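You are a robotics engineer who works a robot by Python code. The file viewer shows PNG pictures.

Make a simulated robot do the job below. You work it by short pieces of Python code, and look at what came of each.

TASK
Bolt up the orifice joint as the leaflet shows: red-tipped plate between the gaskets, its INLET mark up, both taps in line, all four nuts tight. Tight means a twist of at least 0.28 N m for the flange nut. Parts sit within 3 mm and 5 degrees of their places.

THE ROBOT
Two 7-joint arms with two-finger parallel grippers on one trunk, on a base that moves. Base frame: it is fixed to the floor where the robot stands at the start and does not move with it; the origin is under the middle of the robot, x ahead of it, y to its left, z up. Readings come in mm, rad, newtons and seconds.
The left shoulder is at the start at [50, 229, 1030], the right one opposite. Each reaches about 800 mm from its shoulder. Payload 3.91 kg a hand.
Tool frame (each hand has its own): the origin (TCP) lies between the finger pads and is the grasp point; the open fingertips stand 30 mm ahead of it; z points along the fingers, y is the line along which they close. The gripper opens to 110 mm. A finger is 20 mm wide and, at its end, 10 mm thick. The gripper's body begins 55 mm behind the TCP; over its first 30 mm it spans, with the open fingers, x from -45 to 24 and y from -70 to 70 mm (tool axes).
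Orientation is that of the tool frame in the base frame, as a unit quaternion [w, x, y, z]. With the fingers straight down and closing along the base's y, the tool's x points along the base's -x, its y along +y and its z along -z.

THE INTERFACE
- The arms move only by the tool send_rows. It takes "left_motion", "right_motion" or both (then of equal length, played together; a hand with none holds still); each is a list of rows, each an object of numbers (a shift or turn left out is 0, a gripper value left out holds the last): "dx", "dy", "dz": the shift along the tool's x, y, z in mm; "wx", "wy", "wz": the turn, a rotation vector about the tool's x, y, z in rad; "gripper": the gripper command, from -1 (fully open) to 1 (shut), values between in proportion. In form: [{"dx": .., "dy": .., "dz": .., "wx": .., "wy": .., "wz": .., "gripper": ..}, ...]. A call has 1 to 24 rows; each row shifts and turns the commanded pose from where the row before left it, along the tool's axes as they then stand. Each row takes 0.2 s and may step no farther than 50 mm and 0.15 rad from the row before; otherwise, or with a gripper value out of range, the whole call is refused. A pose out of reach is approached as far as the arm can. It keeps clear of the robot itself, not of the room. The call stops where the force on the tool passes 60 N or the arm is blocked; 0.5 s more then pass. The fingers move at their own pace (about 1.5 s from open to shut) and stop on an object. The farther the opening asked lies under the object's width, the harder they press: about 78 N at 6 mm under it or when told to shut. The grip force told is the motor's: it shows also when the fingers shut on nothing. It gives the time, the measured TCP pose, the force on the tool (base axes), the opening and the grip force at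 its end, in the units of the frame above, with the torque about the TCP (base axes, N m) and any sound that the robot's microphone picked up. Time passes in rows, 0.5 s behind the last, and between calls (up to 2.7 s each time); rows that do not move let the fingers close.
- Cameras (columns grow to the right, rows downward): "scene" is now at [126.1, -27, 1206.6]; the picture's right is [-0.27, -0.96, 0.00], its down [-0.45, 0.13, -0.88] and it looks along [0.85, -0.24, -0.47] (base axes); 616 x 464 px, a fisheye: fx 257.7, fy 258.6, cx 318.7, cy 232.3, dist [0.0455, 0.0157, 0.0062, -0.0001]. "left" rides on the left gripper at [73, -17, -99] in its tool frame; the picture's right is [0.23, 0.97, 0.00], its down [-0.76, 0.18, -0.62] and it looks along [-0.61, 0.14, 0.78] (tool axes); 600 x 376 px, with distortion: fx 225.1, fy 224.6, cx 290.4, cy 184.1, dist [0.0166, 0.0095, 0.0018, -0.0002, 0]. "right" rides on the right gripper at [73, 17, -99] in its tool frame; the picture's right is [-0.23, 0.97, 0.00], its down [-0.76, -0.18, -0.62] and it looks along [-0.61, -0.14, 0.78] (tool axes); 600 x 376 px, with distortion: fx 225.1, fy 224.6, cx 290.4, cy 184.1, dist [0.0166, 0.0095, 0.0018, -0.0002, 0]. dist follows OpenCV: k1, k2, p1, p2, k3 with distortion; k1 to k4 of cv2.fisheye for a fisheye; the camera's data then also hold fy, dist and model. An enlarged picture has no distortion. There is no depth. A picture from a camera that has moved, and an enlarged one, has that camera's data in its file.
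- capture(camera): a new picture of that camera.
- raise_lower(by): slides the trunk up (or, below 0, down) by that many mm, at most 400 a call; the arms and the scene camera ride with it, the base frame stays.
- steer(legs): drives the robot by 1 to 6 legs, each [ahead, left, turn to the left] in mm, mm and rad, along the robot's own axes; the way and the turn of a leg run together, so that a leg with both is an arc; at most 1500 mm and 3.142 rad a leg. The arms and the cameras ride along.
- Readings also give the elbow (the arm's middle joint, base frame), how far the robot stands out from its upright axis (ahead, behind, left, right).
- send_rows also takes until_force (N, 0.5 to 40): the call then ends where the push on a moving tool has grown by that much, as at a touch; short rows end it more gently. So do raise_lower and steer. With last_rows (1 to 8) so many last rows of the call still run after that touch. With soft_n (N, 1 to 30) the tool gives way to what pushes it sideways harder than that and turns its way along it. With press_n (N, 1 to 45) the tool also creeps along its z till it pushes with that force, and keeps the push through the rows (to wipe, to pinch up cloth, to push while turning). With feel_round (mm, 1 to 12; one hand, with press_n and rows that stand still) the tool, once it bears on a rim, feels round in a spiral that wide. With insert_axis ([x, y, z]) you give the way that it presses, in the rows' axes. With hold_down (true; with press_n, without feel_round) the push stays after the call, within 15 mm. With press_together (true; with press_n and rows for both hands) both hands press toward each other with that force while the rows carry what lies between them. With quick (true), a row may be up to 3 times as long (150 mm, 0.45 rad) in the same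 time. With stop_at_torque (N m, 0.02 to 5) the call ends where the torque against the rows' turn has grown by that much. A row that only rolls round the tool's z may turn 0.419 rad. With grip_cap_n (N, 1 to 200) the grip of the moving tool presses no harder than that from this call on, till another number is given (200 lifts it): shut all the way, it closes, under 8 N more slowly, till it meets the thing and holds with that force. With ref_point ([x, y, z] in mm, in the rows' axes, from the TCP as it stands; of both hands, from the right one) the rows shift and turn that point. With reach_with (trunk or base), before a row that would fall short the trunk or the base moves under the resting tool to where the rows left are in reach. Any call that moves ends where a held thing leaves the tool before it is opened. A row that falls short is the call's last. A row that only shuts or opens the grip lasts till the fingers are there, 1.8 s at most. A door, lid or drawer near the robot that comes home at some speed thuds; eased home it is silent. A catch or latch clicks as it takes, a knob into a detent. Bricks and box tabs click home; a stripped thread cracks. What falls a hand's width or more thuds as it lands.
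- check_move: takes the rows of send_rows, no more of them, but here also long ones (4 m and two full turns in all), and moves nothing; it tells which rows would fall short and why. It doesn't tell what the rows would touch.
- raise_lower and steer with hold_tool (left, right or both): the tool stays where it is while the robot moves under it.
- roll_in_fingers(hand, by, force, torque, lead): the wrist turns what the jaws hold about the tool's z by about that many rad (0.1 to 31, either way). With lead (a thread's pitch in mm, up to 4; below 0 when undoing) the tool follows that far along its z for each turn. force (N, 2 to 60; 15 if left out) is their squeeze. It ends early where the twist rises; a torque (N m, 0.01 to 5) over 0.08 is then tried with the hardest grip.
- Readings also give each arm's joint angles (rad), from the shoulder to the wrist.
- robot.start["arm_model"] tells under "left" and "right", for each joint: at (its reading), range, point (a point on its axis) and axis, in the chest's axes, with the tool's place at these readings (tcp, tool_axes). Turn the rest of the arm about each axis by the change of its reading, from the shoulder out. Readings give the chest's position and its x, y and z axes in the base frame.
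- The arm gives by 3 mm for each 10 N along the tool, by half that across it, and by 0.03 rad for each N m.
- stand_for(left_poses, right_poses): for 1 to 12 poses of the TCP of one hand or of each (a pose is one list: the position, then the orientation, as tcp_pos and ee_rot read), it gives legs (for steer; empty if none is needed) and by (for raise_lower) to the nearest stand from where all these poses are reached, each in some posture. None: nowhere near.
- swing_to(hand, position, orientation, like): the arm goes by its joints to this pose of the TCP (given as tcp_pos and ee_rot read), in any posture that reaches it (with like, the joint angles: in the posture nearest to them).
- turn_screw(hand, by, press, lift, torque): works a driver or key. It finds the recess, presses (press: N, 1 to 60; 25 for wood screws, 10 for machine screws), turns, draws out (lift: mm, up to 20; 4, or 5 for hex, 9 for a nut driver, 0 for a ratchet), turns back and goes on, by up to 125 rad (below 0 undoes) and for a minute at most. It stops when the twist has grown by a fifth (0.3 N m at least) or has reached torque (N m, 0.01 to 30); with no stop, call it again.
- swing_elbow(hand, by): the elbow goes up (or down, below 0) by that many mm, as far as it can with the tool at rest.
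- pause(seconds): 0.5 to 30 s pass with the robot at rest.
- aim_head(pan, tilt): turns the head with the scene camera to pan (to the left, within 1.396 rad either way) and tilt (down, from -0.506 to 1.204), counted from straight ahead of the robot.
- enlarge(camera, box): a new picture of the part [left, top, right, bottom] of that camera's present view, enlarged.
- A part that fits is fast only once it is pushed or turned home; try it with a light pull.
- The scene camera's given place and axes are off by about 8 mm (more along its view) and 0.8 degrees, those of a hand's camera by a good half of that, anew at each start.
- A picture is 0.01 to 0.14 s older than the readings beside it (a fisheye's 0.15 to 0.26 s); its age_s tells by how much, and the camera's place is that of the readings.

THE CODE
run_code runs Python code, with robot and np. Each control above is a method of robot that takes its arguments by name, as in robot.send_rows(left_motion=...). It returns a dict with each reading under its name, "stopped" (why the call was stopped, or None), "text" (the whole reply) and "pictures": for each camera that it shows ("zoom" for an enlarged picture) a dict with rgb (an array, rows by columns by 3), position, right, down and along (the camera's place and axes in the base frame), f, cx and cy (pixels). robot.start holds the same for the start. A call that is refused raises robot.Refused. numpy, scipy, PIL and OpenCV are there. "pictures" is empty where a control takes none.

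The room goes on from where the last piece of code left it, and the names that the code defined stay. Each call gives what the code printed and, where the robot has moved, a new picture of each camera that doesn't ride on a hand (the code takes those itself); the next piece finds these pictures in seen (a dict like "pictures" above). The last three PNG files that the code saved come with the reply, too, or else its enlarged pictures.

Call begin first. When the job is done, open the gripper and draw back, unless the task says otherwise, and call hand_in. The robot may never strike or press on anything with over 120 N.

Request:
begin()

```text
The code runs in /workdir/runs/start0.
clock: 0.0
left_tcp_pos: [440.0, 69.4, 1162.2]
left_ee_rot: [0.0, 0.0, 1.0, 0.001]
left_wrist_force: [-0.2, 0.6, 0.5]
left_wrist_torque: [0.0, -0.02, 0.01]
left_width: 109.8
left_finger_force: 0.1
left_joint angles: [2.222, 0.267, -1.503, 1.169, -1.044, 2.011, -2.096]
left_elbow: [294.5, 292.0, 1217.3]
right_tcp_pos: [315.4, -272.7, 1179.6]
right_ee_rot: [0.0, 0.0, 1.0, 0.0]
right_wrist_force: [0.2, 0.3, -0.5]
right_wrist_torque: [-0.01, -0.01, 0.0]
right_width: 110.1
right_finger_force: 0.0
right_joint angles: [-0.086, 2.386, 0.745, 1.693, -0.628, 1.885, -2.494]
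right_elbow: [83.8, -429.7, 1262.9]
trunk travel left (down, up): [-250.0, 253.0]
robot x, y, heading: [-0.8, -0.0, -0.002]
stands out: [487.0, 295.0, 356.0, 507.0]
chest position: [-1.0, -1.2, 1029.6]
chest axes: [[1.0, 0.0, 0.0], [0.0, 1.0, 0.0], [0.0, 0.0, 1.0]]
head pan, tilt: [-0.272, 0.485]
at 0 s; pictures: scene
```

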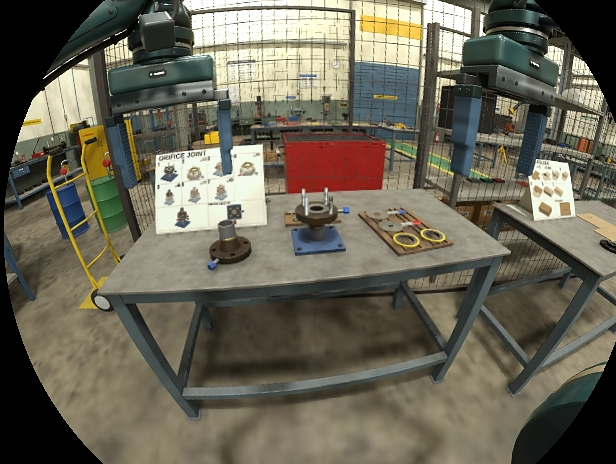

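```python
from PIL import Image
import cv2
def save(p,name,s=1):
    im=Image.fromarray(p['rgb'])
    if s!=1: im=im.resize((int(im.width*s),int(im.height*s)),Image.LANCZOS)
    im.save(name)
r=robot.enlarge(camera='scene',box=[145,135,280,240]); save(r['pictures']['zoom'],'a.png'); print(r['text'])
r=robot.enlarge(camera='scene',box=[265,175,365,265]); save(r['pictures']['zoom'],'b.png')
r=robot.enlarge(camera='scene',box=[350,190,465,270]); save(r['pictures']['zoom'],'c.png')
print({k:v for k,v in r['pictures']['zoom'].items() if k!='rgb'})
print(robot.start.keys())
print(robot.start['arm_model'])
```

```text
3.62 times; it has an f, cx and cy of its own
{'position': array([ 126.1,  -27. , 1206.6]), 'right': array([-0.2684, -0.9633,  0.    ]), 'down': array([-0.4492,  0.1252, -0.8846]), 'along': array([ 0.8522, -0.2375, -0.4663]), 'f': 1210.6, 'cx': -147.9, 'cy': 319.8, 'age_s': 0.215}
dict_keys(['stopped', 'text', 'clock', 'left_tcp_pos', 'left_ee_rot', 'left_wrist_force', 'left_wrist_torque', 'left_width', 'left_finger_force', 'left_joint angles', 'left_elbow', 'right_tcp_pos', 'right_ee_rot', 'right_wrist_force', 'right_wrist_torque', 'right_width', 'right_finger_force', 'right_joint angles', 'right_elbow', 'trunk travel left (down, up)', 'robot x, y, heading', 'stands out', 'chest position', 'chest axes', 'head pan, tilt', 'pictures', 'arm_model'])
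{'left': {'at': [2.2225, 0.26721, -1.50308, 1.16955, -1.04388, 2.00992, -2.09684], 'range': [[-1.15192, 2.96706], [-0.40143, 2.56563], [-2.56563, 2.56563], [0.03491, 2.51327], [-2.86234, 2.86234], [-2.00713, 2.00713], [-3.00197, 3.00197]], 'point': [[50.0, 164.6, 0.0], [50.0, 229.0, 0.0], [121.3, 253.6, 54.4], [291.1, 291.6, 185.6], [347.5, 228.9, 235.6], [440.2, 69.2, 322.3], [440.2, 69.2, 267.3]], 'axis': [[0.0, -1.0, 0.0], [-0.6066, 0.0, 0.795], [-0.7668, -0.2641, -0.585], [0.6194, -0.0653, -0.7823], [-0.4545, 0.7827, -0.4252], [0.8648, 0.5022, -0.0001], [0.0001, 0.0001, 1.0]], 'slides': [False, False, False, False, False, False, False], 'tcp': [440.2, 69.2, 132.3], 'tool_axes': [[-1.0, 0.0, 0.0001], [0.0, 1.0, -0.0001], [-0.0001, -0.0001, -1.0]]}, 'right': {'at': [-0.08552, 2.38569, 0.74595, 1.69367, -0.62902, 1.88478, -2.49355], 'range': [[-1.15192, 2.96706], [-0.40143, 2.56563], [-2.56563, 2.56563], [0.03491, 2.51327], [-2.86234, 2.86234], [-2.00713, 2.00713], [-3.00197, 3.00197]], 'point': [[50.0, -164.6, 0.0], [50.0, -229.0, 0.0], [55.8, -292.8, 67.4], [84.7, -431.8, 232.8], [160.6, -389.1, 277.8], [315.3, -271.9, 340.9], [315.3, -271.9, 285.9]], 'axis': [[0.0, -1.0, 0.0], [-0.9963, 0.0, 0.0855], [0.0622, -0.686, 0.725], [-0.6332, 0.5344, 0.56], [0.7581, 0.5742, 0.3092], [-0.6039, 0.797, 0.0005], [0.0, 0.0006, -1.0]], 'slides': [False, False, False, False, False, False, False], 'tcp': [315.3, -271.8, 150.9], 'tool_axes': [[-1.0, -0.0005, 0.0], [-0.0005, 1.0, 0.0006], [0.0, 0.0006, -1.0]]}}
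at 0 s; pictures: a.png, b.png, c.png
```

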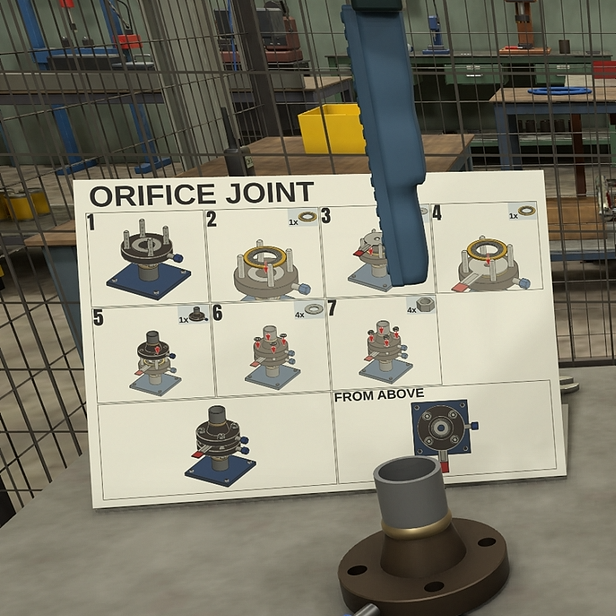

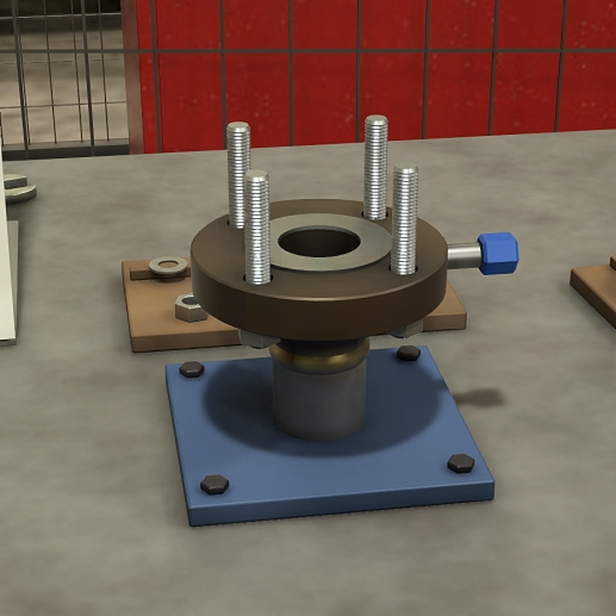

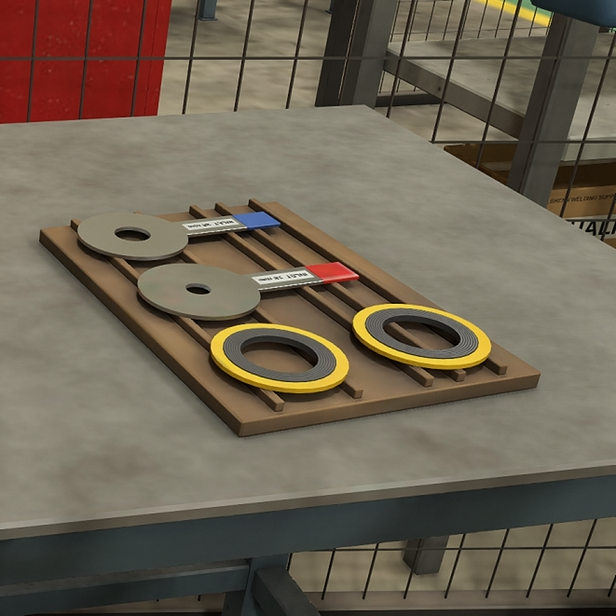

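```python
r=robot.enlarge(camera='scene',box=[155,160,215,215]); save(r['pictures']['zoom'],'a.png'); print(r['text'])
for c in ['left','right']:
    r=robot.capture(camera=c); save(r['pictures'][c],c+'.png',2); print(r['text']); print({k:v for k,v in r['pictures'][c].items() if k!='rgb'})
print({k:v for k,v in robot.start['pictures']['scene'].items() if k!='rgb'})
```

```text
7.62 times; it has an f, cx and cy of its own
taken
{'position': array([ 365.8,   52.7, 1260. ]), 'right': array([-0.2252,  0.9743, -0.    ]), 'down': array([0.7617, 0.1761, 0.6234]), 'along': array([ 0.6074,  0.1403, -0.7818]), 'f': 225.1, 'cx': 290.4, 'cy': 184.1, 'fy': 224.6, 'dist': array([ 0.0166,  0.0095,  0.0018, -0.0002,  0.    ]), 'model': 'radial', 'age_s': 0.019}
taken
{'position': array([ 241.8, -254.9, 1279.4]), 'right': array([2.273e-01, 9.739e-01, 7.000e-04]), 'down': array([ 0.7602, -0.1778,  0.6249]), 'along': array([ 0.6086, -0.1415, -0.7808]), 'f': 225.1, 'cx': 290.4, 'cy': 184.1, 'fy': 224.6, 'dist': array([ 0.0166,  0.0095,  0.0018, -0.0002,  0.    ]), 'model': 'radial', 'age_s': 0.03}
{'position': array([ 126.1,  -27. , 1206.6]), 'right': array([-0.2684, -0.9633,  0.    ]), 'down': array([-0.4492,  0.1252, -0.8846]), 'along': array([ 0.8522, -0.2375, -0.4663]), 'f': 257.7, 'cx': 318.7, 'cy': 232.3, 'fy': 258.6, 'dist': array([ 0.0455,  0.0157,  0.0062, -0.0001]), 'model': 'fisheye', 'age_s': 0.215}
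at 0 s; pictures: a.png, left.png, right.png
```

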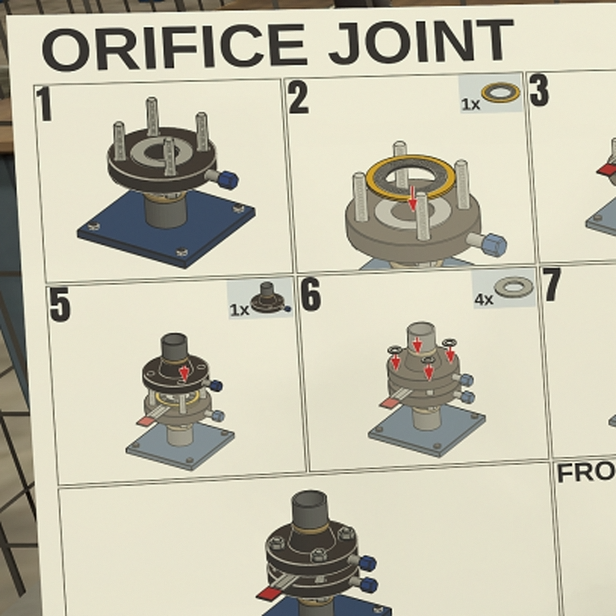

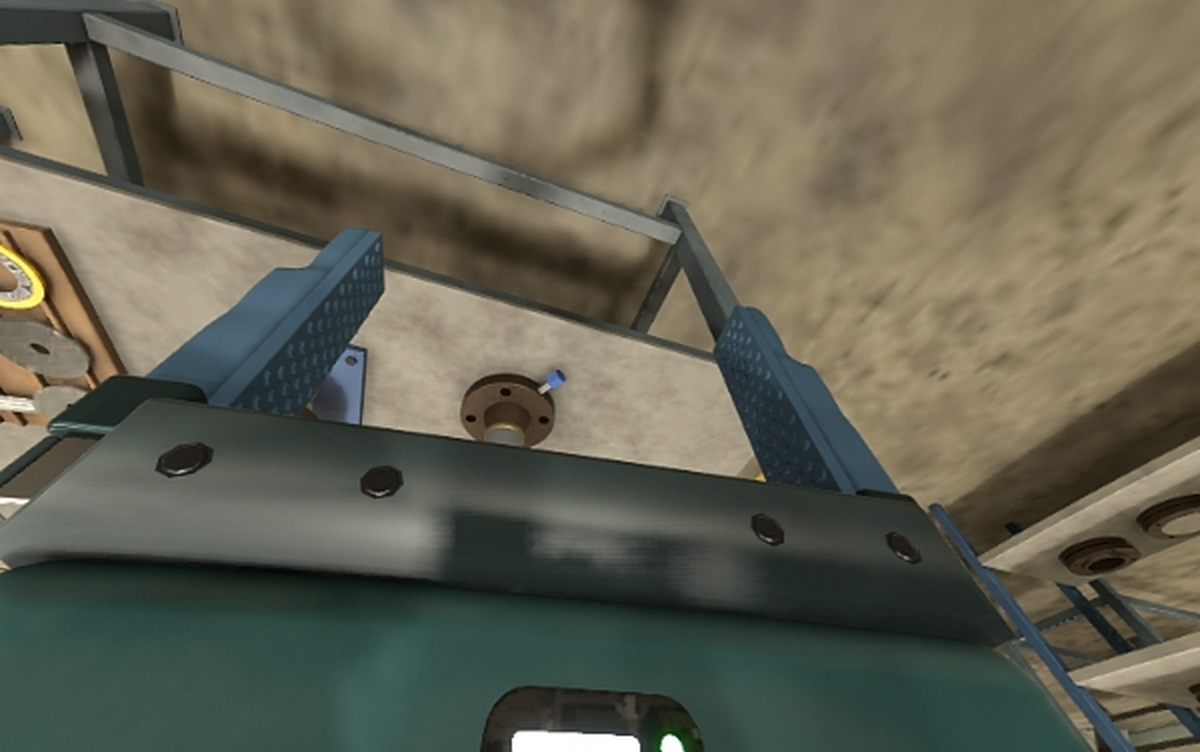

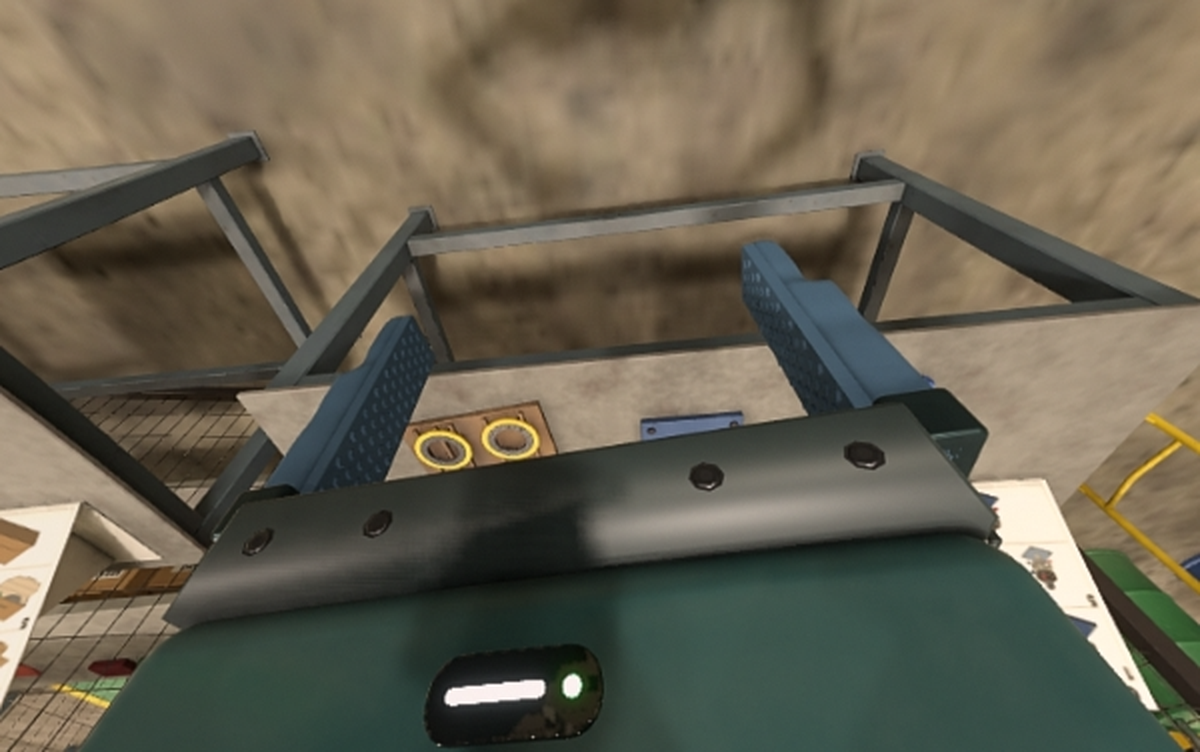

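```python
from scipy.spatial.transform import Rotation as Rot
np.set_printoptions(precision=2,suppress=True,linewidth=160)
def q2R(q): return Rot.from_quat([q[1],q[2],q[3],q[0]]).as_matrix()
def R2q(R):
    q=Rot.from_matrix(R).as_quat(); return [float(q[3]),float(q[0]),float(q[1]),float(q[2])]
def ray(p,u,v):
    fx=p['f']; fy=p.get('fy',fx)
    K=np.array([[fx,0,p['cx']],[0,fy,p['cy']],[0,0,1.]])
    pt=np.array([[[u,v]]],float)
    if p.get('model')=='fisheye':
        n=cv2.fisheye.undistortPoints(pt,K,np.array(p['dist'],float))[0,0]
    elif 'dist' in p:
        n=cv2.undistortPoints(pt,K,np.array(p['dist'],float))[0,0]
    else: n=np.array([(u-p['cx'])/fx,(v-p['cy'])/fy])
    d=n[0]*np.array(p['right'])+n[1]*np.array(p['down'])+np.array(p['along'])
    return np.array(p['position'],float),d/np.linalg.norm(d)
def onz(p,u,v,z):
    o,d=ray(p,u,v); return o+d*(z-o[2])/d[2]
def proj(p,P):
    P=np.atleast_2d(np.array(P,float))-np.array(p['position'])
    c=np.stack([P@np.array(p['right']),P@np.array(p['down']),P@np.array(p['along'])],1)
    fx=p['f']; fy=p.get('fy',fx)
    K=np.array([[fx,0,p['cx']],[0,fy,p['cy']],[0,0,1.]])
    if p.get('model')=='fisheye':
        return cv2.fisheye.projectPoints(c.reshape(-1,1,3),np.zeros(3),np.zeros(3),K,np.array(p['dist'],float))[0].reshape(-1,2)
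    d=np.array(p['dist'],float) if 'dist' in p else np.zeros(5)
    return cv2.projectPoints(c,np.zeros(3),np.zeros(3),K,d)[0].reshape(-1,2)
def tri(rays):
    A=np.zeros((3,3));b=np.zeros(3)
    for o,d in rays:
        M=np.eye(3)-np.outer(d,d);A+=M;b+=M@o
    P=np.linalg.solve(A,b)
    return P,[float(np.linalg.norm(np.cross(P-o,d))) for o,d in rays]
S0=robot.start['pictures']['scene']
L0=robot.capture(camera='left')['pictures']['left']; R0=robot.capture(camera='right')['pictures']['right']
print(tri([ray(S0,212,265),ray(L0,278,189.5)]))
print('table corner right-front',tri([ray(S0,511,253),ray(R0,119,196.5)]))
print('blue base corner',tri([ray(S0,295,254),ray(R0,371,206),ray(L0,183,173.5)]))
for nm,uv in dict(fl=(230,250),base=(319,242),g1=(406,240),g2=(433,235),red=(390,226),blue=(378,215),tl=(104,291),tr=(511,253),tbl=(150,222),tbr=(420,189)).items():
    print(nm,[onz(S0,*uv,z) for z in (800,850)])
```

```text
(array([735.27, 106.36, 815.49]), [1.0593732965925862, 1.0593732965925478])
table corner right-front (array([ 544.52, -816.25,  804.36]), [1.2771272072494821, 1.2771272072492743])
blue base corner (array([ 742.8 , -130.24,  808.42]), [1.871908974924383, 1.2842684824353285, 1.1344520966878016])
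fl [array([830.14,  61.46, 800.  ]), array([743.56,  50.58, 850.  ])]
base [array([ 805.83, -217.42,  800.  ]), array([ 722.25, -194.  ,  850.  ])]
g1 [array([ 739.29, -497.57,  800.  ]), array([ 663.89, -439.7 ,  850.  ])]
g2 [array([ 741.92, -615.38,  800.  ]), array([ 666.19, -543.02,  850.  ])]
red [array([ 846.79, -496.68,  800.  ]), array([ 758.17, -438.93,  850.  ])]
blue [array([ 947.01, -498.95,  800.  ]), array([ 846.06, -440.92,  850.  ])]
tl [array([693.97, 432.48, 800.  ]), array([624.14, 375.97, 850.  ])]
tr [array([ 547.86, -825.31,  800.  ]), array([ 495.99, -727.14,  850.  ])]
tbl [array([1149.71,  426.64,  800.  ]), array([1023.83,  370.86,  850.  ])]
tbr [array([1201.93, -891.63,  800.  ]), array([1069.64, -785.31,  850.  ])]
at 0 s; pictures: none, as the robot has not moved
```

```python
ST={'r':robot.start}
def upd(r):
    if 'left_tcp_pos' in r or 'right_tcp_pos' in r:
        d=dict(ST['r']); d.update(r); ST['r']=d
    return r
def pose(h):
    r=ST['r']; return np.array(r[h+'_tcp_pos'],float),q2R(r[h+'_ee_rot'])
def brief(r,h):
    R=q2R(r[h+'_ee_rot'])
    print(h,'p',np.array(r[h+'_tcp_pos']),'x',R[:,0].round(3).tolist(),'z',R[:,2].round(3).tolist(),'F',r[h+'_wrist_force'],'T',r[h+'_wrist_torque'],'w',r[h+'_width'],'gf',r[h+'_finger_force'],'stop:',r['stopped'], 't',r.get('clock'))
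def mkrows(p0,R0,p1,R1,step=40,astep=0.12,n=None,grip=None):
    p0=np.array(p0,float);p1=np.array(p1,float)
    rv=Rot.from_matrix(R0.T@R1).as_rotvec()
    if n is None: n=max(1,int(np.ceil(np.linalg.norm(p1-p0)/step-1e-6)),int(np.ceil(np.linalg.norm(rv)/astep-1e-6)))
    rows=[];R=R0.copy();dR=Rot.from_rotvec(rv/n).as_matrix()
    for i in range(n):
        d=R.T@((p1-p0)/n)
        row=dict(dx=float(d[0]),dy=float(d[1]),dz=float(d[2]),wx=float(rv[0]/n),wy=float(rv[1]/n),wz=float(rv[2]/n))
        if grip is not None: row['gripper']=float(grip)
        rows.append(row);R=R@dR
    return rows
def send(h,rows,quiet=False,**kw):
    for i in range(0,len(rows),24):
        r=upd(robot.send_rows(**{h+'_motion':rows[i:i+24]},**kw))
        if r['stopped']: break
    if not quiet: brief(r,h)
    return r
def go(h,p=None,R=None,step=40,astep=0.12,grip=None,quiet=False,**kw):
    p0,R0=pose(h)
    if p is None:p=p0
    if R is None:R=R0
    return send(h,mkrows(p0,R0,p,R,step,astep,grip=grip),quiet=quiet,**kw)
def rel(h,d,**kw):
    p0,R0=pose(h); return go(h,p0+np.array(d,float),None,**kw)
def chk(h,p,R):
    p0,R0=pose(h)
    rows=mkrows(p0,R0,p,R,n=8)
    r=robot.check_move(**{h+'_motion':rows}); print(r['text']); return r
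def gval(w): return float(np.clip(1-2*w/110.,-1,1))
def grip(h,w,**kw): return send(h,[dict(gripper=gval(w))],**kw)
def Rdown(yaw=0,tilt=0):
    # yaw: turn about the base z from the standard down pose; tilt>0: fingers lean ahead (toward -tool x)
    return Rot.from_euler('z',yaw).as_matrix()@Rot.from_euler('y',-tilt).as_matrix()@np.diag([-1.,1,-1])
def cap(c,name=None,s=2):
    p=robot.capture(camera=c)['pictures'][c]
    if name: save(p,name,s)
    return p
def zoom(c,box,name=None,s=1):
    p=robot.enlarge(camera=c,box=[int(round(b)) for b in box])['pictures']['zoom']
    if name: save(p,name,s)
    return p
r=go('left',[400,260,1180],Rdown(0))
print(r['text'])
zoom('scene',[205,140,275,210],'a.png')
zoom('scene',[200,185,275,240],'b.png')
r=upd(robot.aim_head(pan=0,tilt=1.2))
```

```text
left p [ 400.9  260.3 1178.1] x [-1.0, 0.0, -0.0] z [0.0, -0.004, -1.0] F [-0.1, 0.1, -0.2] T [-0.01, -0.02, 0.02] w 109.8 gf 0.2 stop: None t 1.5
clock: 1.5
left_tcp_pos: [400.9, 260.3, 1178.1]
left_ee_rot: [0.0, 0.0, 1.0, -0.002]
left_wrist_force: [-0.1, 0.1, -0.2]
left_wrist_torque: [-0.01, -0.02, 0.02]
left_width: 109.8
left_finger_force: 0.2
left_joint angles: [2.576, 0.728, -1.946, 1.421, -0.885, 1.998, -2.438]
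left_elbow: [188.4, 424.2, 1232.2]
right_tcp_pos: [315.5, -272.9, 1179.5]
right_ee_rot: [0.0, 0.0, 1.0, 0.001]
right_wrist_force: [-0.4, 0.1, -0.6]
right_wrist_torque: [-0.01, 0.02, 0.0]
right_width: 110.1
right_finger_force: 0.1
right_joint angles: [-0.086, 2.386, 0.747, 1.693, -0.628, 1.885, -2.494]
right_elbow: [83.8, -429.7, 1262.9]
left joints allow a turn about the tool's z of: [0.524, -5.585]
trunk travel left (down, up): [-250.0, 253.0]
robot x, y, heading: [-0.8, -0.0, -0.002]
stands out: [449.0, 295.0, 492.0, 507.0]
chest position: [-0.9, -1.3, 1029.5]
chest axes: [[1.0, -0.0001, -0.0001], [0.0001, 1.0, 0.0001], [0.0001, -0.0001, 1.0]]
head pan, tilt: [-0.272, 0.485]
at 3 s; pictures: scene, a.png, b.png
```

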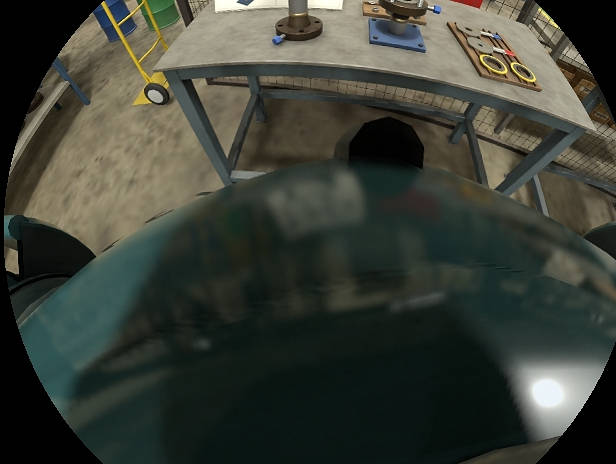

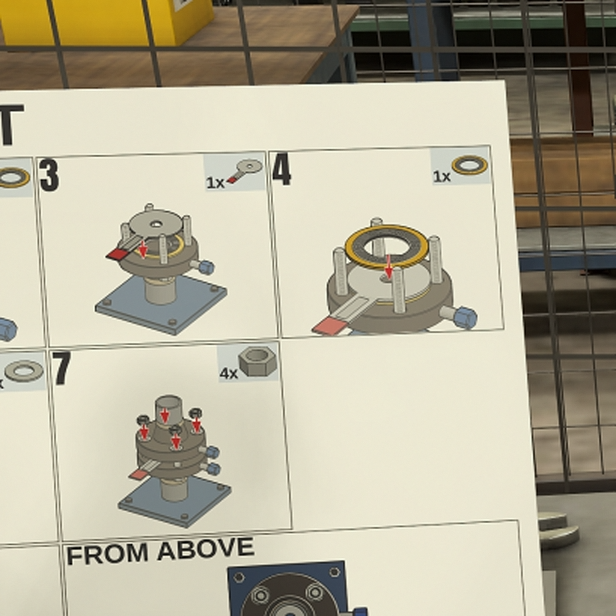

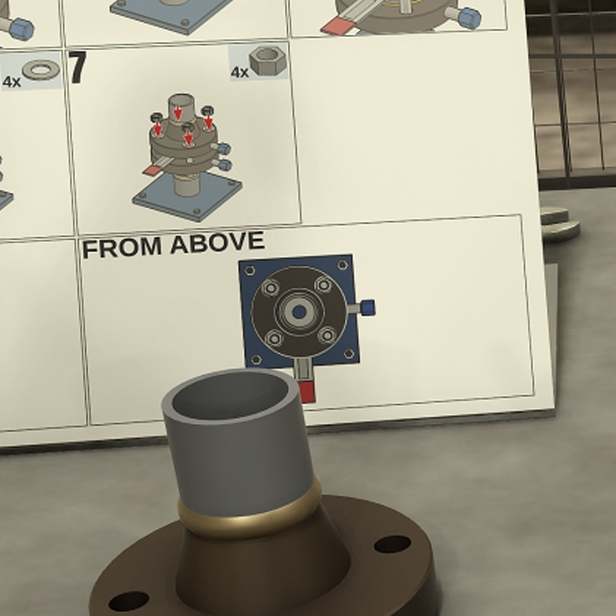

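```python
r=upd(robot.aim_head(pan=-0.1,tilt=0.6))
r=go('left',[400,160,1180],Rdown(0,-0.45))
pL=cap('left','left.png')
print({k:v for k,v in pL.items() if k!='rgb'})
```

```text
left p [ 397.8  184.6 1179.6] x [-0.944, 0.003, 0.331] z [-0.331, -0.004, -0.944] F [0.2, 0.2, 0.3] T [-0.01, 0.02, 0.02] w 109.8 gf 0.1 stop: None t 5.6
{'position': array([ 360.8,  167.7, 1297.6]), 'right': array([-0.21,  0.97,  0.07]), 'down': array([0.93, 0.18, 0.34]), 'along': array([ 0.31,  0.14, -0.94]), 'f': 225.1, 'cx': 290.4, 'cy': 184.1, 'fy': 224.6, 'dist': array([ 0.02,  0.01,  0.  , -0.  ,  0.  ]), 'model': 'radial', 'age_s': 0.035}
at 6 s; pictures: scene, left.png
```

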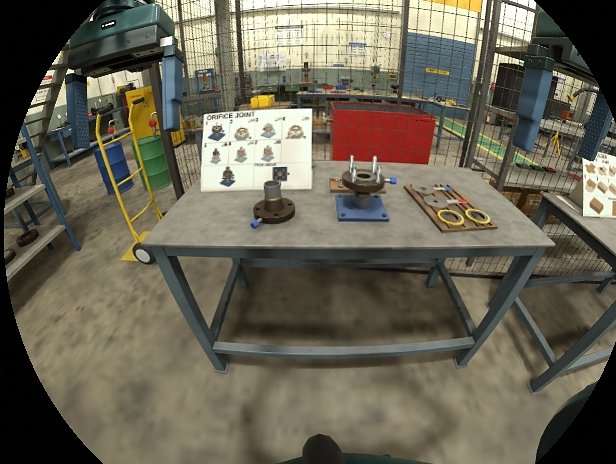

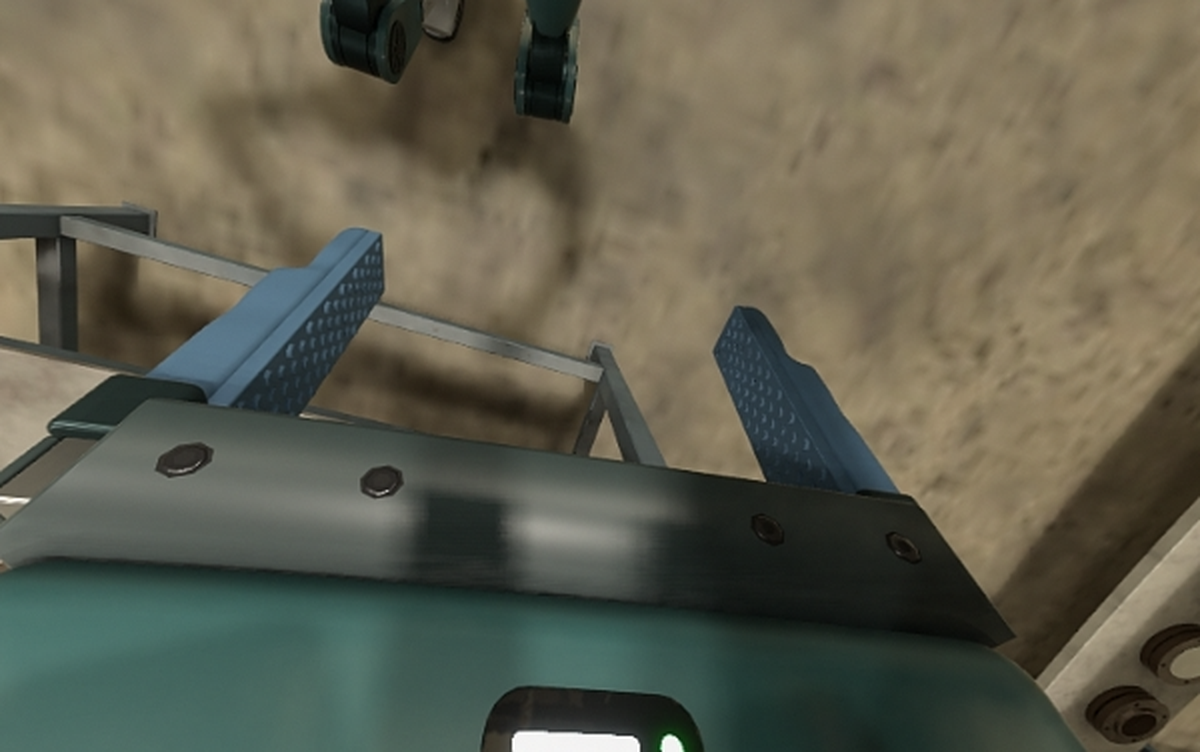

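```python
print(r['text'])
for z in (0,80,150): print(z,onz(pL,272,61,z),onz(pL,195,41,z))
print('leg',onz(pL,301,172,0),onz(pL,75,103,0))
s=seen['scene']
print(onz(s,133,245,800),onz(s,556,245,800), onz(s,222,373,0),onz(s,464,367,0))
print(tri([ray(s,133,245),ray(S0,104,291)]))
```

```text
clock: 5.6
left_tcp_pos: [397.8, 184.6, 1179.6]
left_ee_rot: [-0.168, 0.001, 0.986, -0.002]
left_wrist_force: [0.2, 0.2, 0.3]
left_wrist_torque: [-0.01, 0.02, 0.02]
left_width: 109.8
left_finger_force: 0.1
left_joint angles: [2.724, 0.255, -2.559, 1.187, -0.279, 2.012, -2.686]
left_elbow: [189.5, 295.5, 1299.1]
left hand out of reach, approached as far as the arm can: row 4 (row 4: joint 3, 6 at its end (1 is at the shoulder); short by 25.0 mm and 0.122 rad)
right_tcp_pos: [315.4, -272.8, 1179.5]
right_ee_rot: [0.0, 0.0, 1.0, 0.0]
right_wrist_force: [0.1, 0.5, -0.2]
right_wrist_torque: [-0.01, -0.03, 0.03]
right_width: 110.1
right_finger_force: 0.0
right_joint angles: [-0.086, 2.386, 0.745, 1.695, -0.63, 1.883, -2.492]
right_elbow: [83.8, -429.7, 1262.9]
left joints allow a turn about the tool's z of: [0.349, -5.585]
trunk travel left (down, up): [-250.0, 253.0]
robot x, y, heading: [-0.8, -0.0, -0.002]
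stands out: [515.0, 295.0, 366.0, 507.0]
chest position: [-1.0, -1.3, 1030.0]
chest axes: [[1.0, 0.0001, 0.0], [-0.0001, 1.0, 0.0002], [0.0, -0.0002, 1.0]]
head pan, tilt: [-0.101, 0.602]
0 [160.04 124.13   0.  ] [ 162.14 -252.09    0.  ]
80 [172.42 126.82  80.  ] [ 174.38 -226.21   80.  ]
150 [183.25 129.17 150.  ] [ 185.1  -203.56  150.  ]
leg [705.67 405.94   0.  ] [ 575.08 -792.84    0.  ]
[688.77 481.87 800.  ] [ 549.21 -828.43  800.  ] [695.39 410.68   0.  ] [ 568.68 -806.18    0.  ]
(array([ -22.33, -143.32, 1306.2 ]), [5.526760863986186, 5.52676086398595])
at 6 s; pictures: none, as the robot has not moved
```

```python
r=go('left',[380,270,1160],Rdown(0))
r=upd(robot.steer(legs=[[0,-160,0],[0,0,-0.108],[300,0,0]]))
print(r['text'])
r=upd(robot.aim_head(pan=0,tilt=0.7))
```

```text
left p [ 381.   270.9 1159.6] x [-1.0, 0.002, -0.008] z [0.008, -0.0, -1.0] F [0.1, -0.2, 0.0] T [0.02, -0.01, 0.0] w 109.8 gf 0.0 stop: None t 6.6
clock: 11.0
left_tcp_pos: [703.2, 39.3, 1161.0]
left_ee_rot: [0.002, 0.055, 0.998, 0.001]
left_wrist_force: [0.1, -0.3, -0.1]
left_wrist_torque: [0.02, 0.0, 0.0]
left_width: 109.8
left_finger_force: 0.0
left_joint angles: [2.852, 0.703, -2.349, 1.564, -0.724, 1.817, -2.557]
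left_elbow: [474.4, 217.2, 1259.2]
right_tcp_pos: [580.5, -493.3, 1181.1]
right_ee_rot: [0.0, 0.053, 0.999, 0.001]
right_wrist_force: [0.6, -0.8, -0.6]
right_wrist_torque: [0.0, 0.01, 0.03]
right_width: 110.1
right_finger_force: 0.0
right_joint angles: [-0.086, 2.386, 0.745, 1.695, -0.63, 1.885, -2.494]
right_elbow: [334.4, -629.0, 1263.0]
trunk travel left (down, up): [-250.0, 253.0]
robot x, y, heading: [295.8, -189.9, -0.105]
stands out: [428.0, 295.0, 493.0, 507.0]
chest position: [295.0, -189.4, 1030.0]
chest axes: [[0.9942, -0.1071, -0.0004], [0.1071, 0.9942, 0.0], [0.0003, -0.0001, 1.0]]
head pan, tilt: [-0.101, 0.602]
at 12 s; pictures: scene
```

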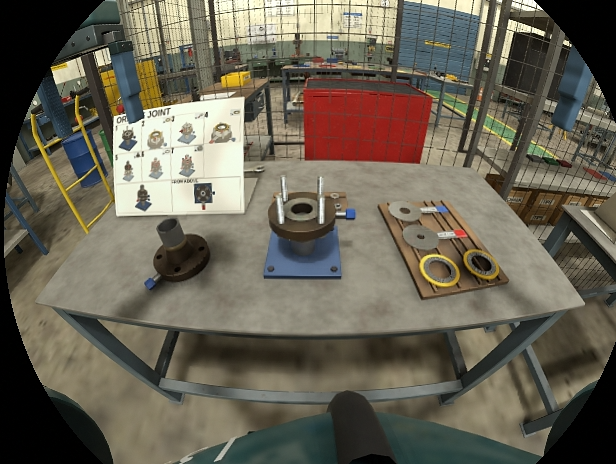

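```python
S1=seen['scene']
Zj1=zoom('scene',[250,165,370,285],'a.png')
Zt1=zoom('scene',[375,180,515,310],'b.png')
Zf1=zoom('scene',[130,205,220,295],'c.png')
print({k:v for k,v in Zj1.items() if k!='rgb'})
```

```text
{'position': array([ 417.8, -202.6, 1185.8]), 'right': array([-0.11, -0.99,  0.  ]), 'down': array([-0.64,  0.07, -0.76]), 'along': array([ 0.76, -0.08, -0.65]), 'f': 1275.4, 'cx': 354.1, 'cy': 346.5, 'age_s': 0.239}
at 12 s; pictures: a.png, b.png, c.png
```

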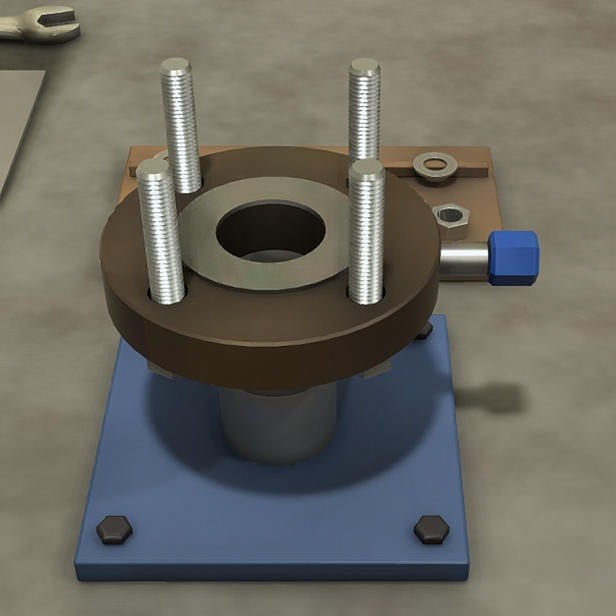

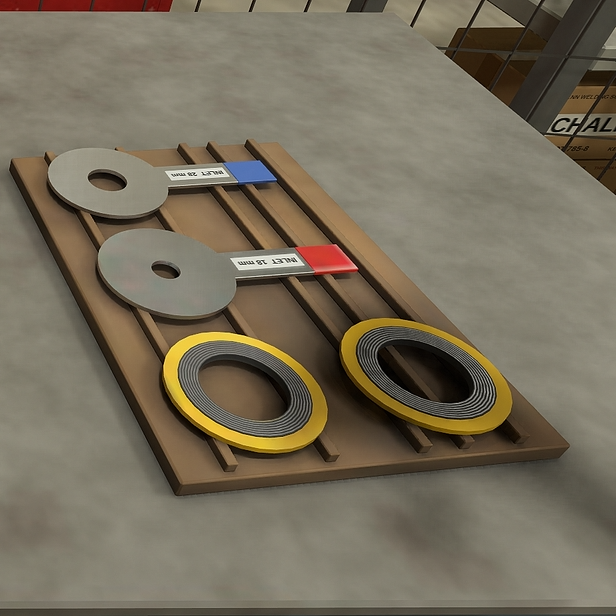

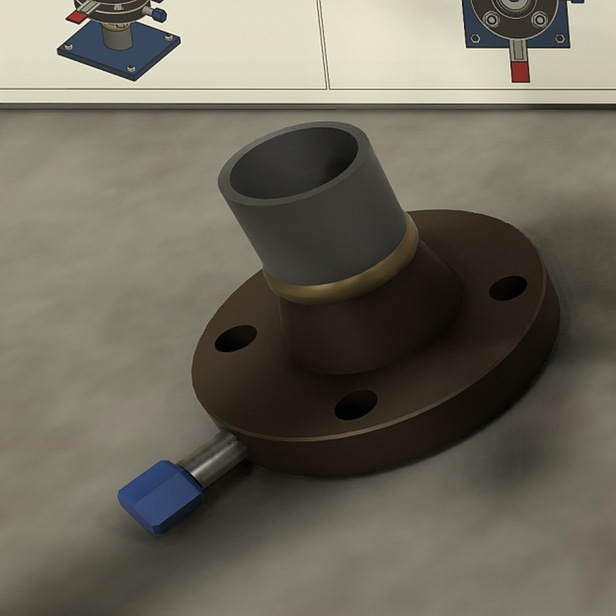

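```python
zoom('scene',[425,200,475,250],'a.png')
zoom('scene',[115,165,225,220],'b.png')
zoom('scene',[165,110,245,160],'c.png')
```

```text
at 12 s; pictures: a.png, b.png, c.png
```

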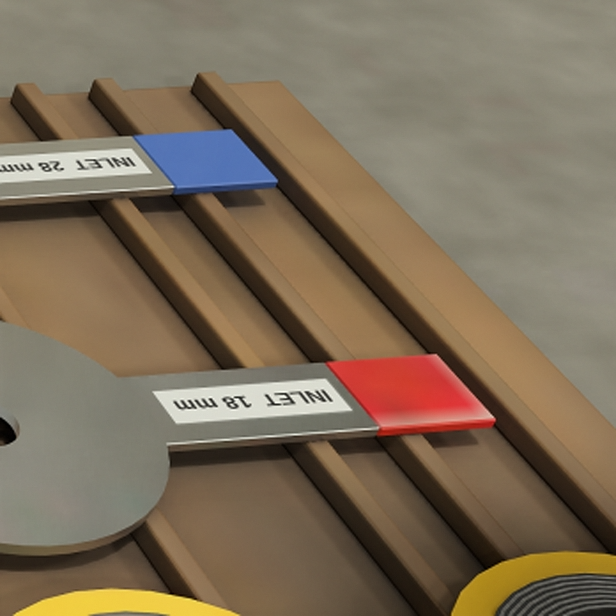

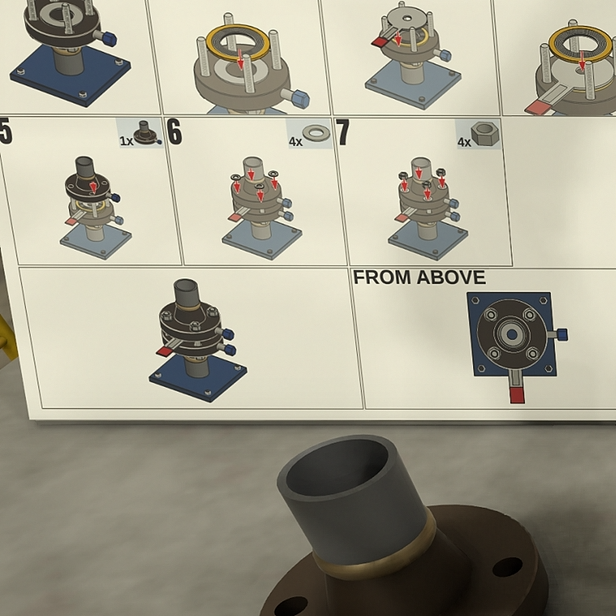

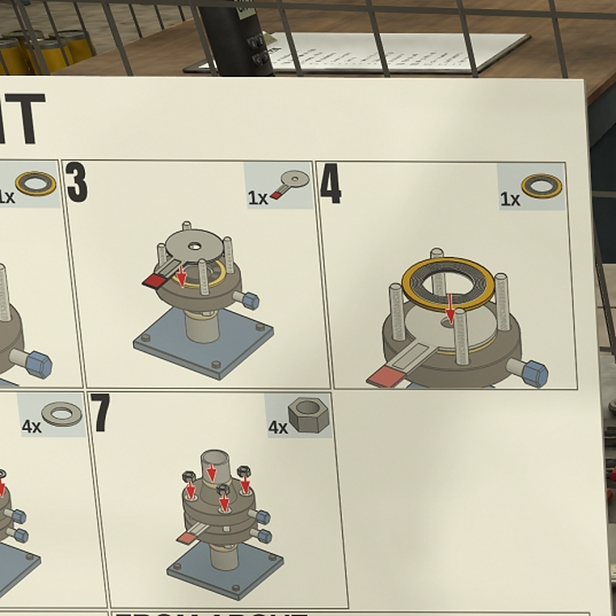

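```python
from scipy.optimize import least_squares
AM=robot.start['arm_model']
def fk(h,q):
    m=AM[h];R=np.eye(3);t=np.zeros(3)
    for i in range(7):
        a=np.array(m['axis'][i]);a/=np.linalg.norm(a);p=np.array(m['point'][i])
        Ri=Rot.from_rotvec(a*(q[i]-m['at'][i])).as_matrix()
        t=t+R@(p-Ri@p);R=R@Ri
    return R@np.array(m['tcp'])+t,R@np.array(m['tool_axes']).T
def chest():
    r=ST['r'];return np.array(r['chest position']),np.array(r['chest axes']).T
def fkw(h,q):
    c,C=chest();p,R=fk(h,q);return c+C@p,C@R
for h in ('left','right'):
    p,R=fkw(h,ST['r'][h+'_joint angles']);print(p,pose(h)[0],np.degrees(np.linalg.norm(Rot.from_matrix(R.T@pose(h)[1]).as_rotvec())))
for nm,uv in dict(a=(176,66),b=(365,66),c=(153,166),d=(367,166)).items():
    print(nm,[onz(Zj1,*uv,z) for z in (950,970)])
print(onz(Zj1,271,231,900),onz(Zj1,271,231,920))
YAW=-0.11
chk('right',[790,-215,1100],Rdown(YAW))
```

```text
[ 702.51   39.16 1159.72] [ 703.5   39.4 1161.1] 0.08286513297927692
[ 579.68 -493.58 1180.32] [ 580.7 -493.4 1181.2] 0.21641645267908288
a [array([ 870.43, -182.26,  950.  ]), array([ 832.04, -183.99,  970.  ])]
b [array([ 862.53, -255.08,  950.  ]), array([ 824.81, -250.63,  970.  ])]
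c [array([ 798.7 , -174.26,  950.  ]), array([ 766.39, -176.67,  970.  ])]
d [array([ 790.75, -247.52,  950.  ]), array([ 759.12, -243.71,  970.  ])]
[ 827.07 -214.47  900.  ] [ 798.43 -213.64  920.  ]
right hand would fall short: row 4, 5, 6, 7, 8 (row 4: joint 2 at its end (1 is at the shoulder); short by 30.0 mm and 0.0 rad; another posture of the arm reaches the last pose; with reach_with the robot looks for a place from which the rows are in reach)
at 12 s; pictures: scene
```

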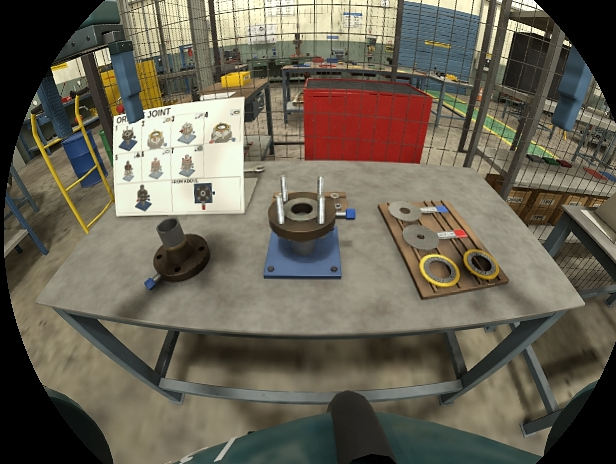

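```python
r=upd(robot.raise_lower(by=120)); print(r['chest position'])
def ik(h,p,R,q0=None,n=12,ch=None,seed=0):
    c,C=chest() if ch is None else ch
    pl=C.T@(np.array(p,float)-c);Rl=C.T@R
    rg=np.array(AM[h]['range']);mid=rg.mean(1);half=(rg[:,1]-rg[:,0])/2
    def res(q):
        a,B=fk(h,q)
        return np.r_[(a-pl)/10,Rot.from_matrix(Rl.T@B).as_rotvec()*30,0.15*((q-mid)/half)**3]
    rng=np.random.default_rng(seed);out=[]
    starts=[np.clip(q0,rg[:,0]+1e-3,rg[:,1]-1e-3)] if q0 is not None else [mid+half*rng.uniform(-.8,.8,7) for _ in range(n)]
    for s in starts:
        o=least_squares(res,s,bounds=(rg[:,0],rg[:,1]),max_nfev=80)
        e=np.linalg.norm(o.fun[:6])
        out.append((o.cost,e,o.x,float(np.min(half-np.abs(o.x-mid)))))
    out.sort(key=lambda a:a[0]);return out
def elbow(h,q):
    m=AM[h];R=np.eye(3);t=np.zeros(3)
    for i in range(3):
        a=np.array(m['axis'][i]);p=np.array(m['point'][i])
        Ri=Rot.from_rotvec(a*(q[i]-m['at'][i])).as_matrix();t=t+R@(p-Ri@p);R=R@Ri
    c,C=chest();return c+C@(R@np.array(m['point'][3])+t)
for o in ik('right',[790,-215,1100],Rdown(YAW)): print(round(o[0],4),round(o[1],3),o[2],round(o[3],2),elbow('right',o[2]))
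```

```text
[297.2, -190.1, 1147.3]
0.0067 0.001 [ 2.    0.06 -1.75  1.17 -1.12  1.6  -2.06] 0.4 [ 605.51 -451.84 1271.94]
0.0067 0.001 [ 2.    0.06 -1.75  1.17 -1.12  1.6  -2.06] 0.4 [ 605.51 -451.84 1271.94]
0.0067 0.001 [ 2.    0.06 -1.75  1.17 -1.12  1.6  -2.06] 0.4 [ 605.51 -451.84 1271.95]
0.0068 0.001 [ 1.95  0.06 -1.68  1.17  1.95 -1.65  1.1 ] 0.36 [ 610.25 -454.3  1259.9 ]
0.0068 0.001 [ 1.95  0.06 -1.68  1.17  1.95 -1.65  1.1 ] 0.36 [ 610.25 -454.3  1259.9 ]
0.0068 0.001 [ 1.95  0.06 -1.68  1.17  1.95 -1.65  1.1 ] 0.36 [ 610.25 -454.3  1259.9 ]
38.6966 8.792 [ 1.88 -0.4   2.57  0.03 -2.36 -1.94  0.43] 0.0 [ 613.85 -342.74 1218.75]
38.6966 8.792 [ 1.88 -0.4   2.57  0.03 -2.36 -1.94  0.43] 0.0 [ 613.85 -342.74 1218.75]
84.3454 12.986 [-1.15  2.57  1.46  1.78  1.92 -1.39  1.19] 0.0 [ 552.96 -601.06 1255.44]
84.3879 12.989 [-1.15  2.57  1.46  1.78 -1.22  1.39 -1.95] 0.0 [ 552.96 -601.06 1255.44]
178.9249 18.914 [ 1.83 -0.35 -0.19  0.03 -2.86  1.97  3.  ] 0.0 [ 607.56 -343.07 1241.02]
363.0149 26.944 [-0.64  2.57  0.5   1.86 -0.14  0.66  3.  ] 0.0 [ 477.11 -601.56 1349.15]
at 14 s; pictures: scene
```

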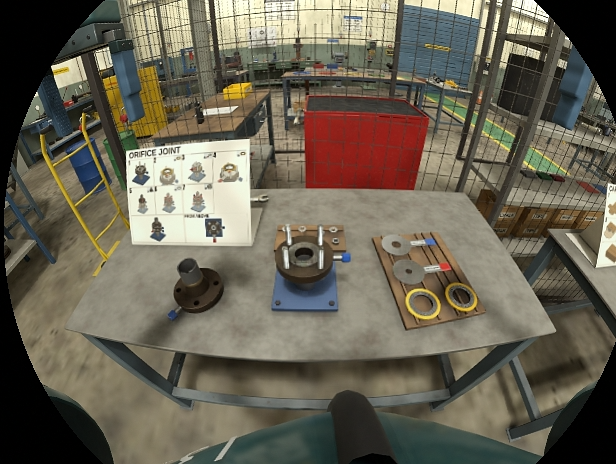

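```python
r=upd(robot.swing_to(hand='right',position=[780,-215,1130],orientation=R2q(Rdown(YAW)),like=[1.95,0.06,-1.68,1.17,1.95,-1.65,1.1]))
print(r['text'])
p=cap('right','right.png')
```

```text
Traceback (most recent call last):
  File "code12", line 1, in <module>
    r=upd(robot.swing_to(hand='right',position=[780,-215,1130],orientation=R2q(Rdown(YAW)),like=[1.95,0.06,-1.68,1.17,1.95,-1.65,1.1]))
          ~~~~~~~~~~~~~~^^^^^^^^^^^^^^^^^^^^^^^^^^^^^^^^^^^^^^^^^^^^^^^^^^^^^^^^^^^^^^^^^^^^^^^^^^^^^^^^^^^^^^^^^^^^^^^^^^^^^^^^^^^^^^
Refused: it found no way there; nothing moved
at 14 s; pictures: scene
```

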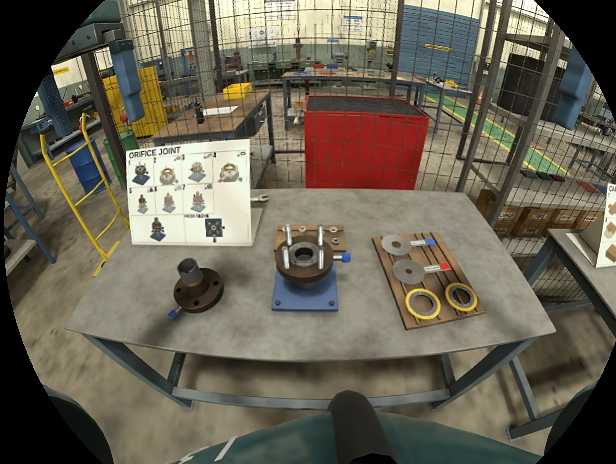

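```python
tgt=[640,-560,1200]
sol=ik('right',tgt,Rdown(YAW),n=16)
for o in sol[:10]: print(round(o[0],4),round(o[1],3),o[2],round(o[3],2),elbow('right',o[2]))
```

```text
0.0098 0.001 [-0.28  2.22  0.66  1.75  2.25 -1.72  0.54] 0.29 [ 365.43 -668.59 1332.81]
0.012 0.001 [-0.29  2.21  0.69  1.75 -0.91  1.73 -2.59] 0.27 [ 367.34 -671.15 1328.91]
0.0149 0.001 [ 2.39  1.09 -1.82  1.75  2.04 -1.98  0.71] 0.03 [ 406.19 -699.38 1262.09]
0.0149 0.001 [ 2.39  1.09 -1.82  1.75  2.04 -1.98  0.71] 0.03 [ 406.19 -699.39 1262.08]
0.0149 0.001 [ 2.39  1.09 -1.82  1.75  2.04 -1.98  0.71] 0.03 [ 406.19 -699.39 1262.08]
0.0149 0.001 [ 2.39  1.09 -1.82  1.75  2.04 -1.98  0.71] 0.03 [ 406.19 -699.38 1262.09]
0.0166 0.001 [ 2.38  1.09 -1.8   1.75 -1.1   1.98 -2.43] 0.02 [ 406.95 -699.6  1261.02]
0.0319 0.003 [ 2.78 -0.4   2.34  1.75 -2.6  -1.43 -0.81] 0.0 [ 449.91 -328.27 1414.25]
0.0319 0.003 [ 2.78 -0.4   2.34  1.75 -2.6  -1.43 -0.81] 0.0 [ 449.91 -328.27 1414.25]
13.7172 5.233 [ 2.02 -0.4   1.34  1.58  1.12  2.01  1.83] 0.0 [ 593.79 -348.55 1278.82]
at 14 s; pictures: none, as the robot has not moved
```

```python
def swing(h,p,R,like):
    try:
        r=upd(robot.swing_to(hand=h,position=[float(x) for x in p],orientation=R2q(R),like=[float(x) for x in like]))
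        brief(r,h);print(r[h+'_joint angles']);return r
    except robot.Refused as e:
        print('refused',e);return None
for tgt in ([720,-520,1160],[750,-420,1160],[680,-600,1150]):
    s=ik('right',tgt,Rdown(YAW),q0=[2.38,1.09,-1.8,1.75,-1.1,1.9,-2.43])[0]
    print(s)
    r=swing('right',tgt,Rdown(YAW),s[2])
    if r: break
```

```text
(np.float64(0.011558999149671222), np.float64(0.0008730719014088636), array([ 2.22,  0.88, -1.83,  1.59, -1.16,  1.81, -2.44]), 0.19713138581389789)
right p [ 720.  -519.5 1161.1] x [-0.994, 0.106, 0.002] z [-0.002, 0.0, -1.0] F [0.4, -0.4, 0.7] T [-0.02, -0.01, -0.01] w 110.1 gf 0.1 stop: None t 19.4
[2.229, 0.876, -1.859, 1.581, -1.152, 1.796, -2.449]
at 19 s; pictures: scene
```

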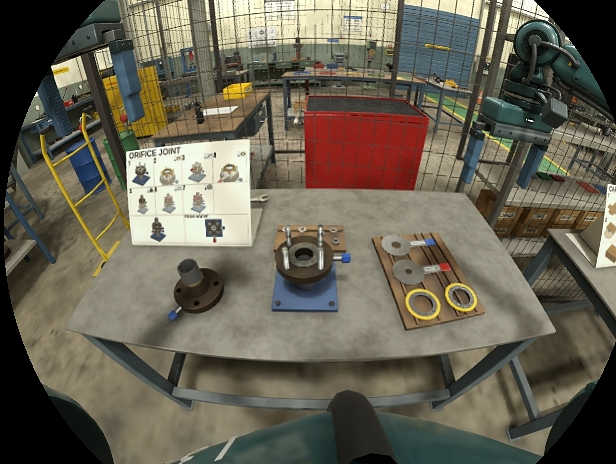

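```python
for tgt in ([720,-520,1160],[750,-420,1200],[700,-600,1220]):
    s=ik('right',tgt,Rdown(YAW),q0=[2.22,0.88,-1.83,1.59,1.98,-1.8,0.7])[0]
    print(s)
    r=swing('right',tgt,Rdown(YAW),s[2])
    if r: break
```

```text
(np.float64(0.009362089350369862), np.float64(0.0007462727487602361), array([ 2.21,  0.88, -1.83,  1.58,  1.97, -1.81,  0.7 ]), 0.2012159521194239)
right p [ 720.8 -521.  1160.4] x [-0.994, 0.11, -0.004] z [0.004, 0.006, -1.0] F [-0.1, -0.9, 0.2] T [0.02, 0.02, 0.0] w 110.1 gf 0.1 stop: None t 25.3
[2.314, 0.86, -1.984, 1.587, 2.04, -1.737, 0.668]
at 25 s; pictures: scene
```

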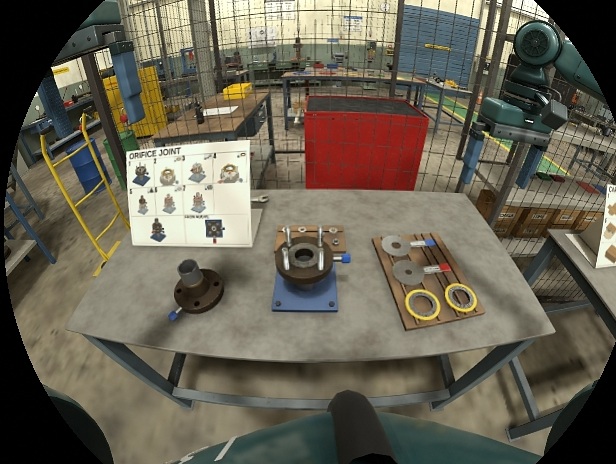

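```python
r=go('right',[800,-215,1060],Rdown(YAW))
print(r['right_joint angles'])
p=cap('right','right.png')
```

```text
right p [ 797.  -215.2 1057.9] x [-0.994, 0.108, 0.004] z [-0.004, -0.006, -1.0] F [-0.8, 0.1, 0.1] T [0.03, -0.02, -0.01] w 110.1 gf 0.0 stop: None t 27.5
[1.986, 0.031, -1.901, 1.175, 2.075, -1.473, 1.049]
at 27 s; pictures: scene, right.png
```

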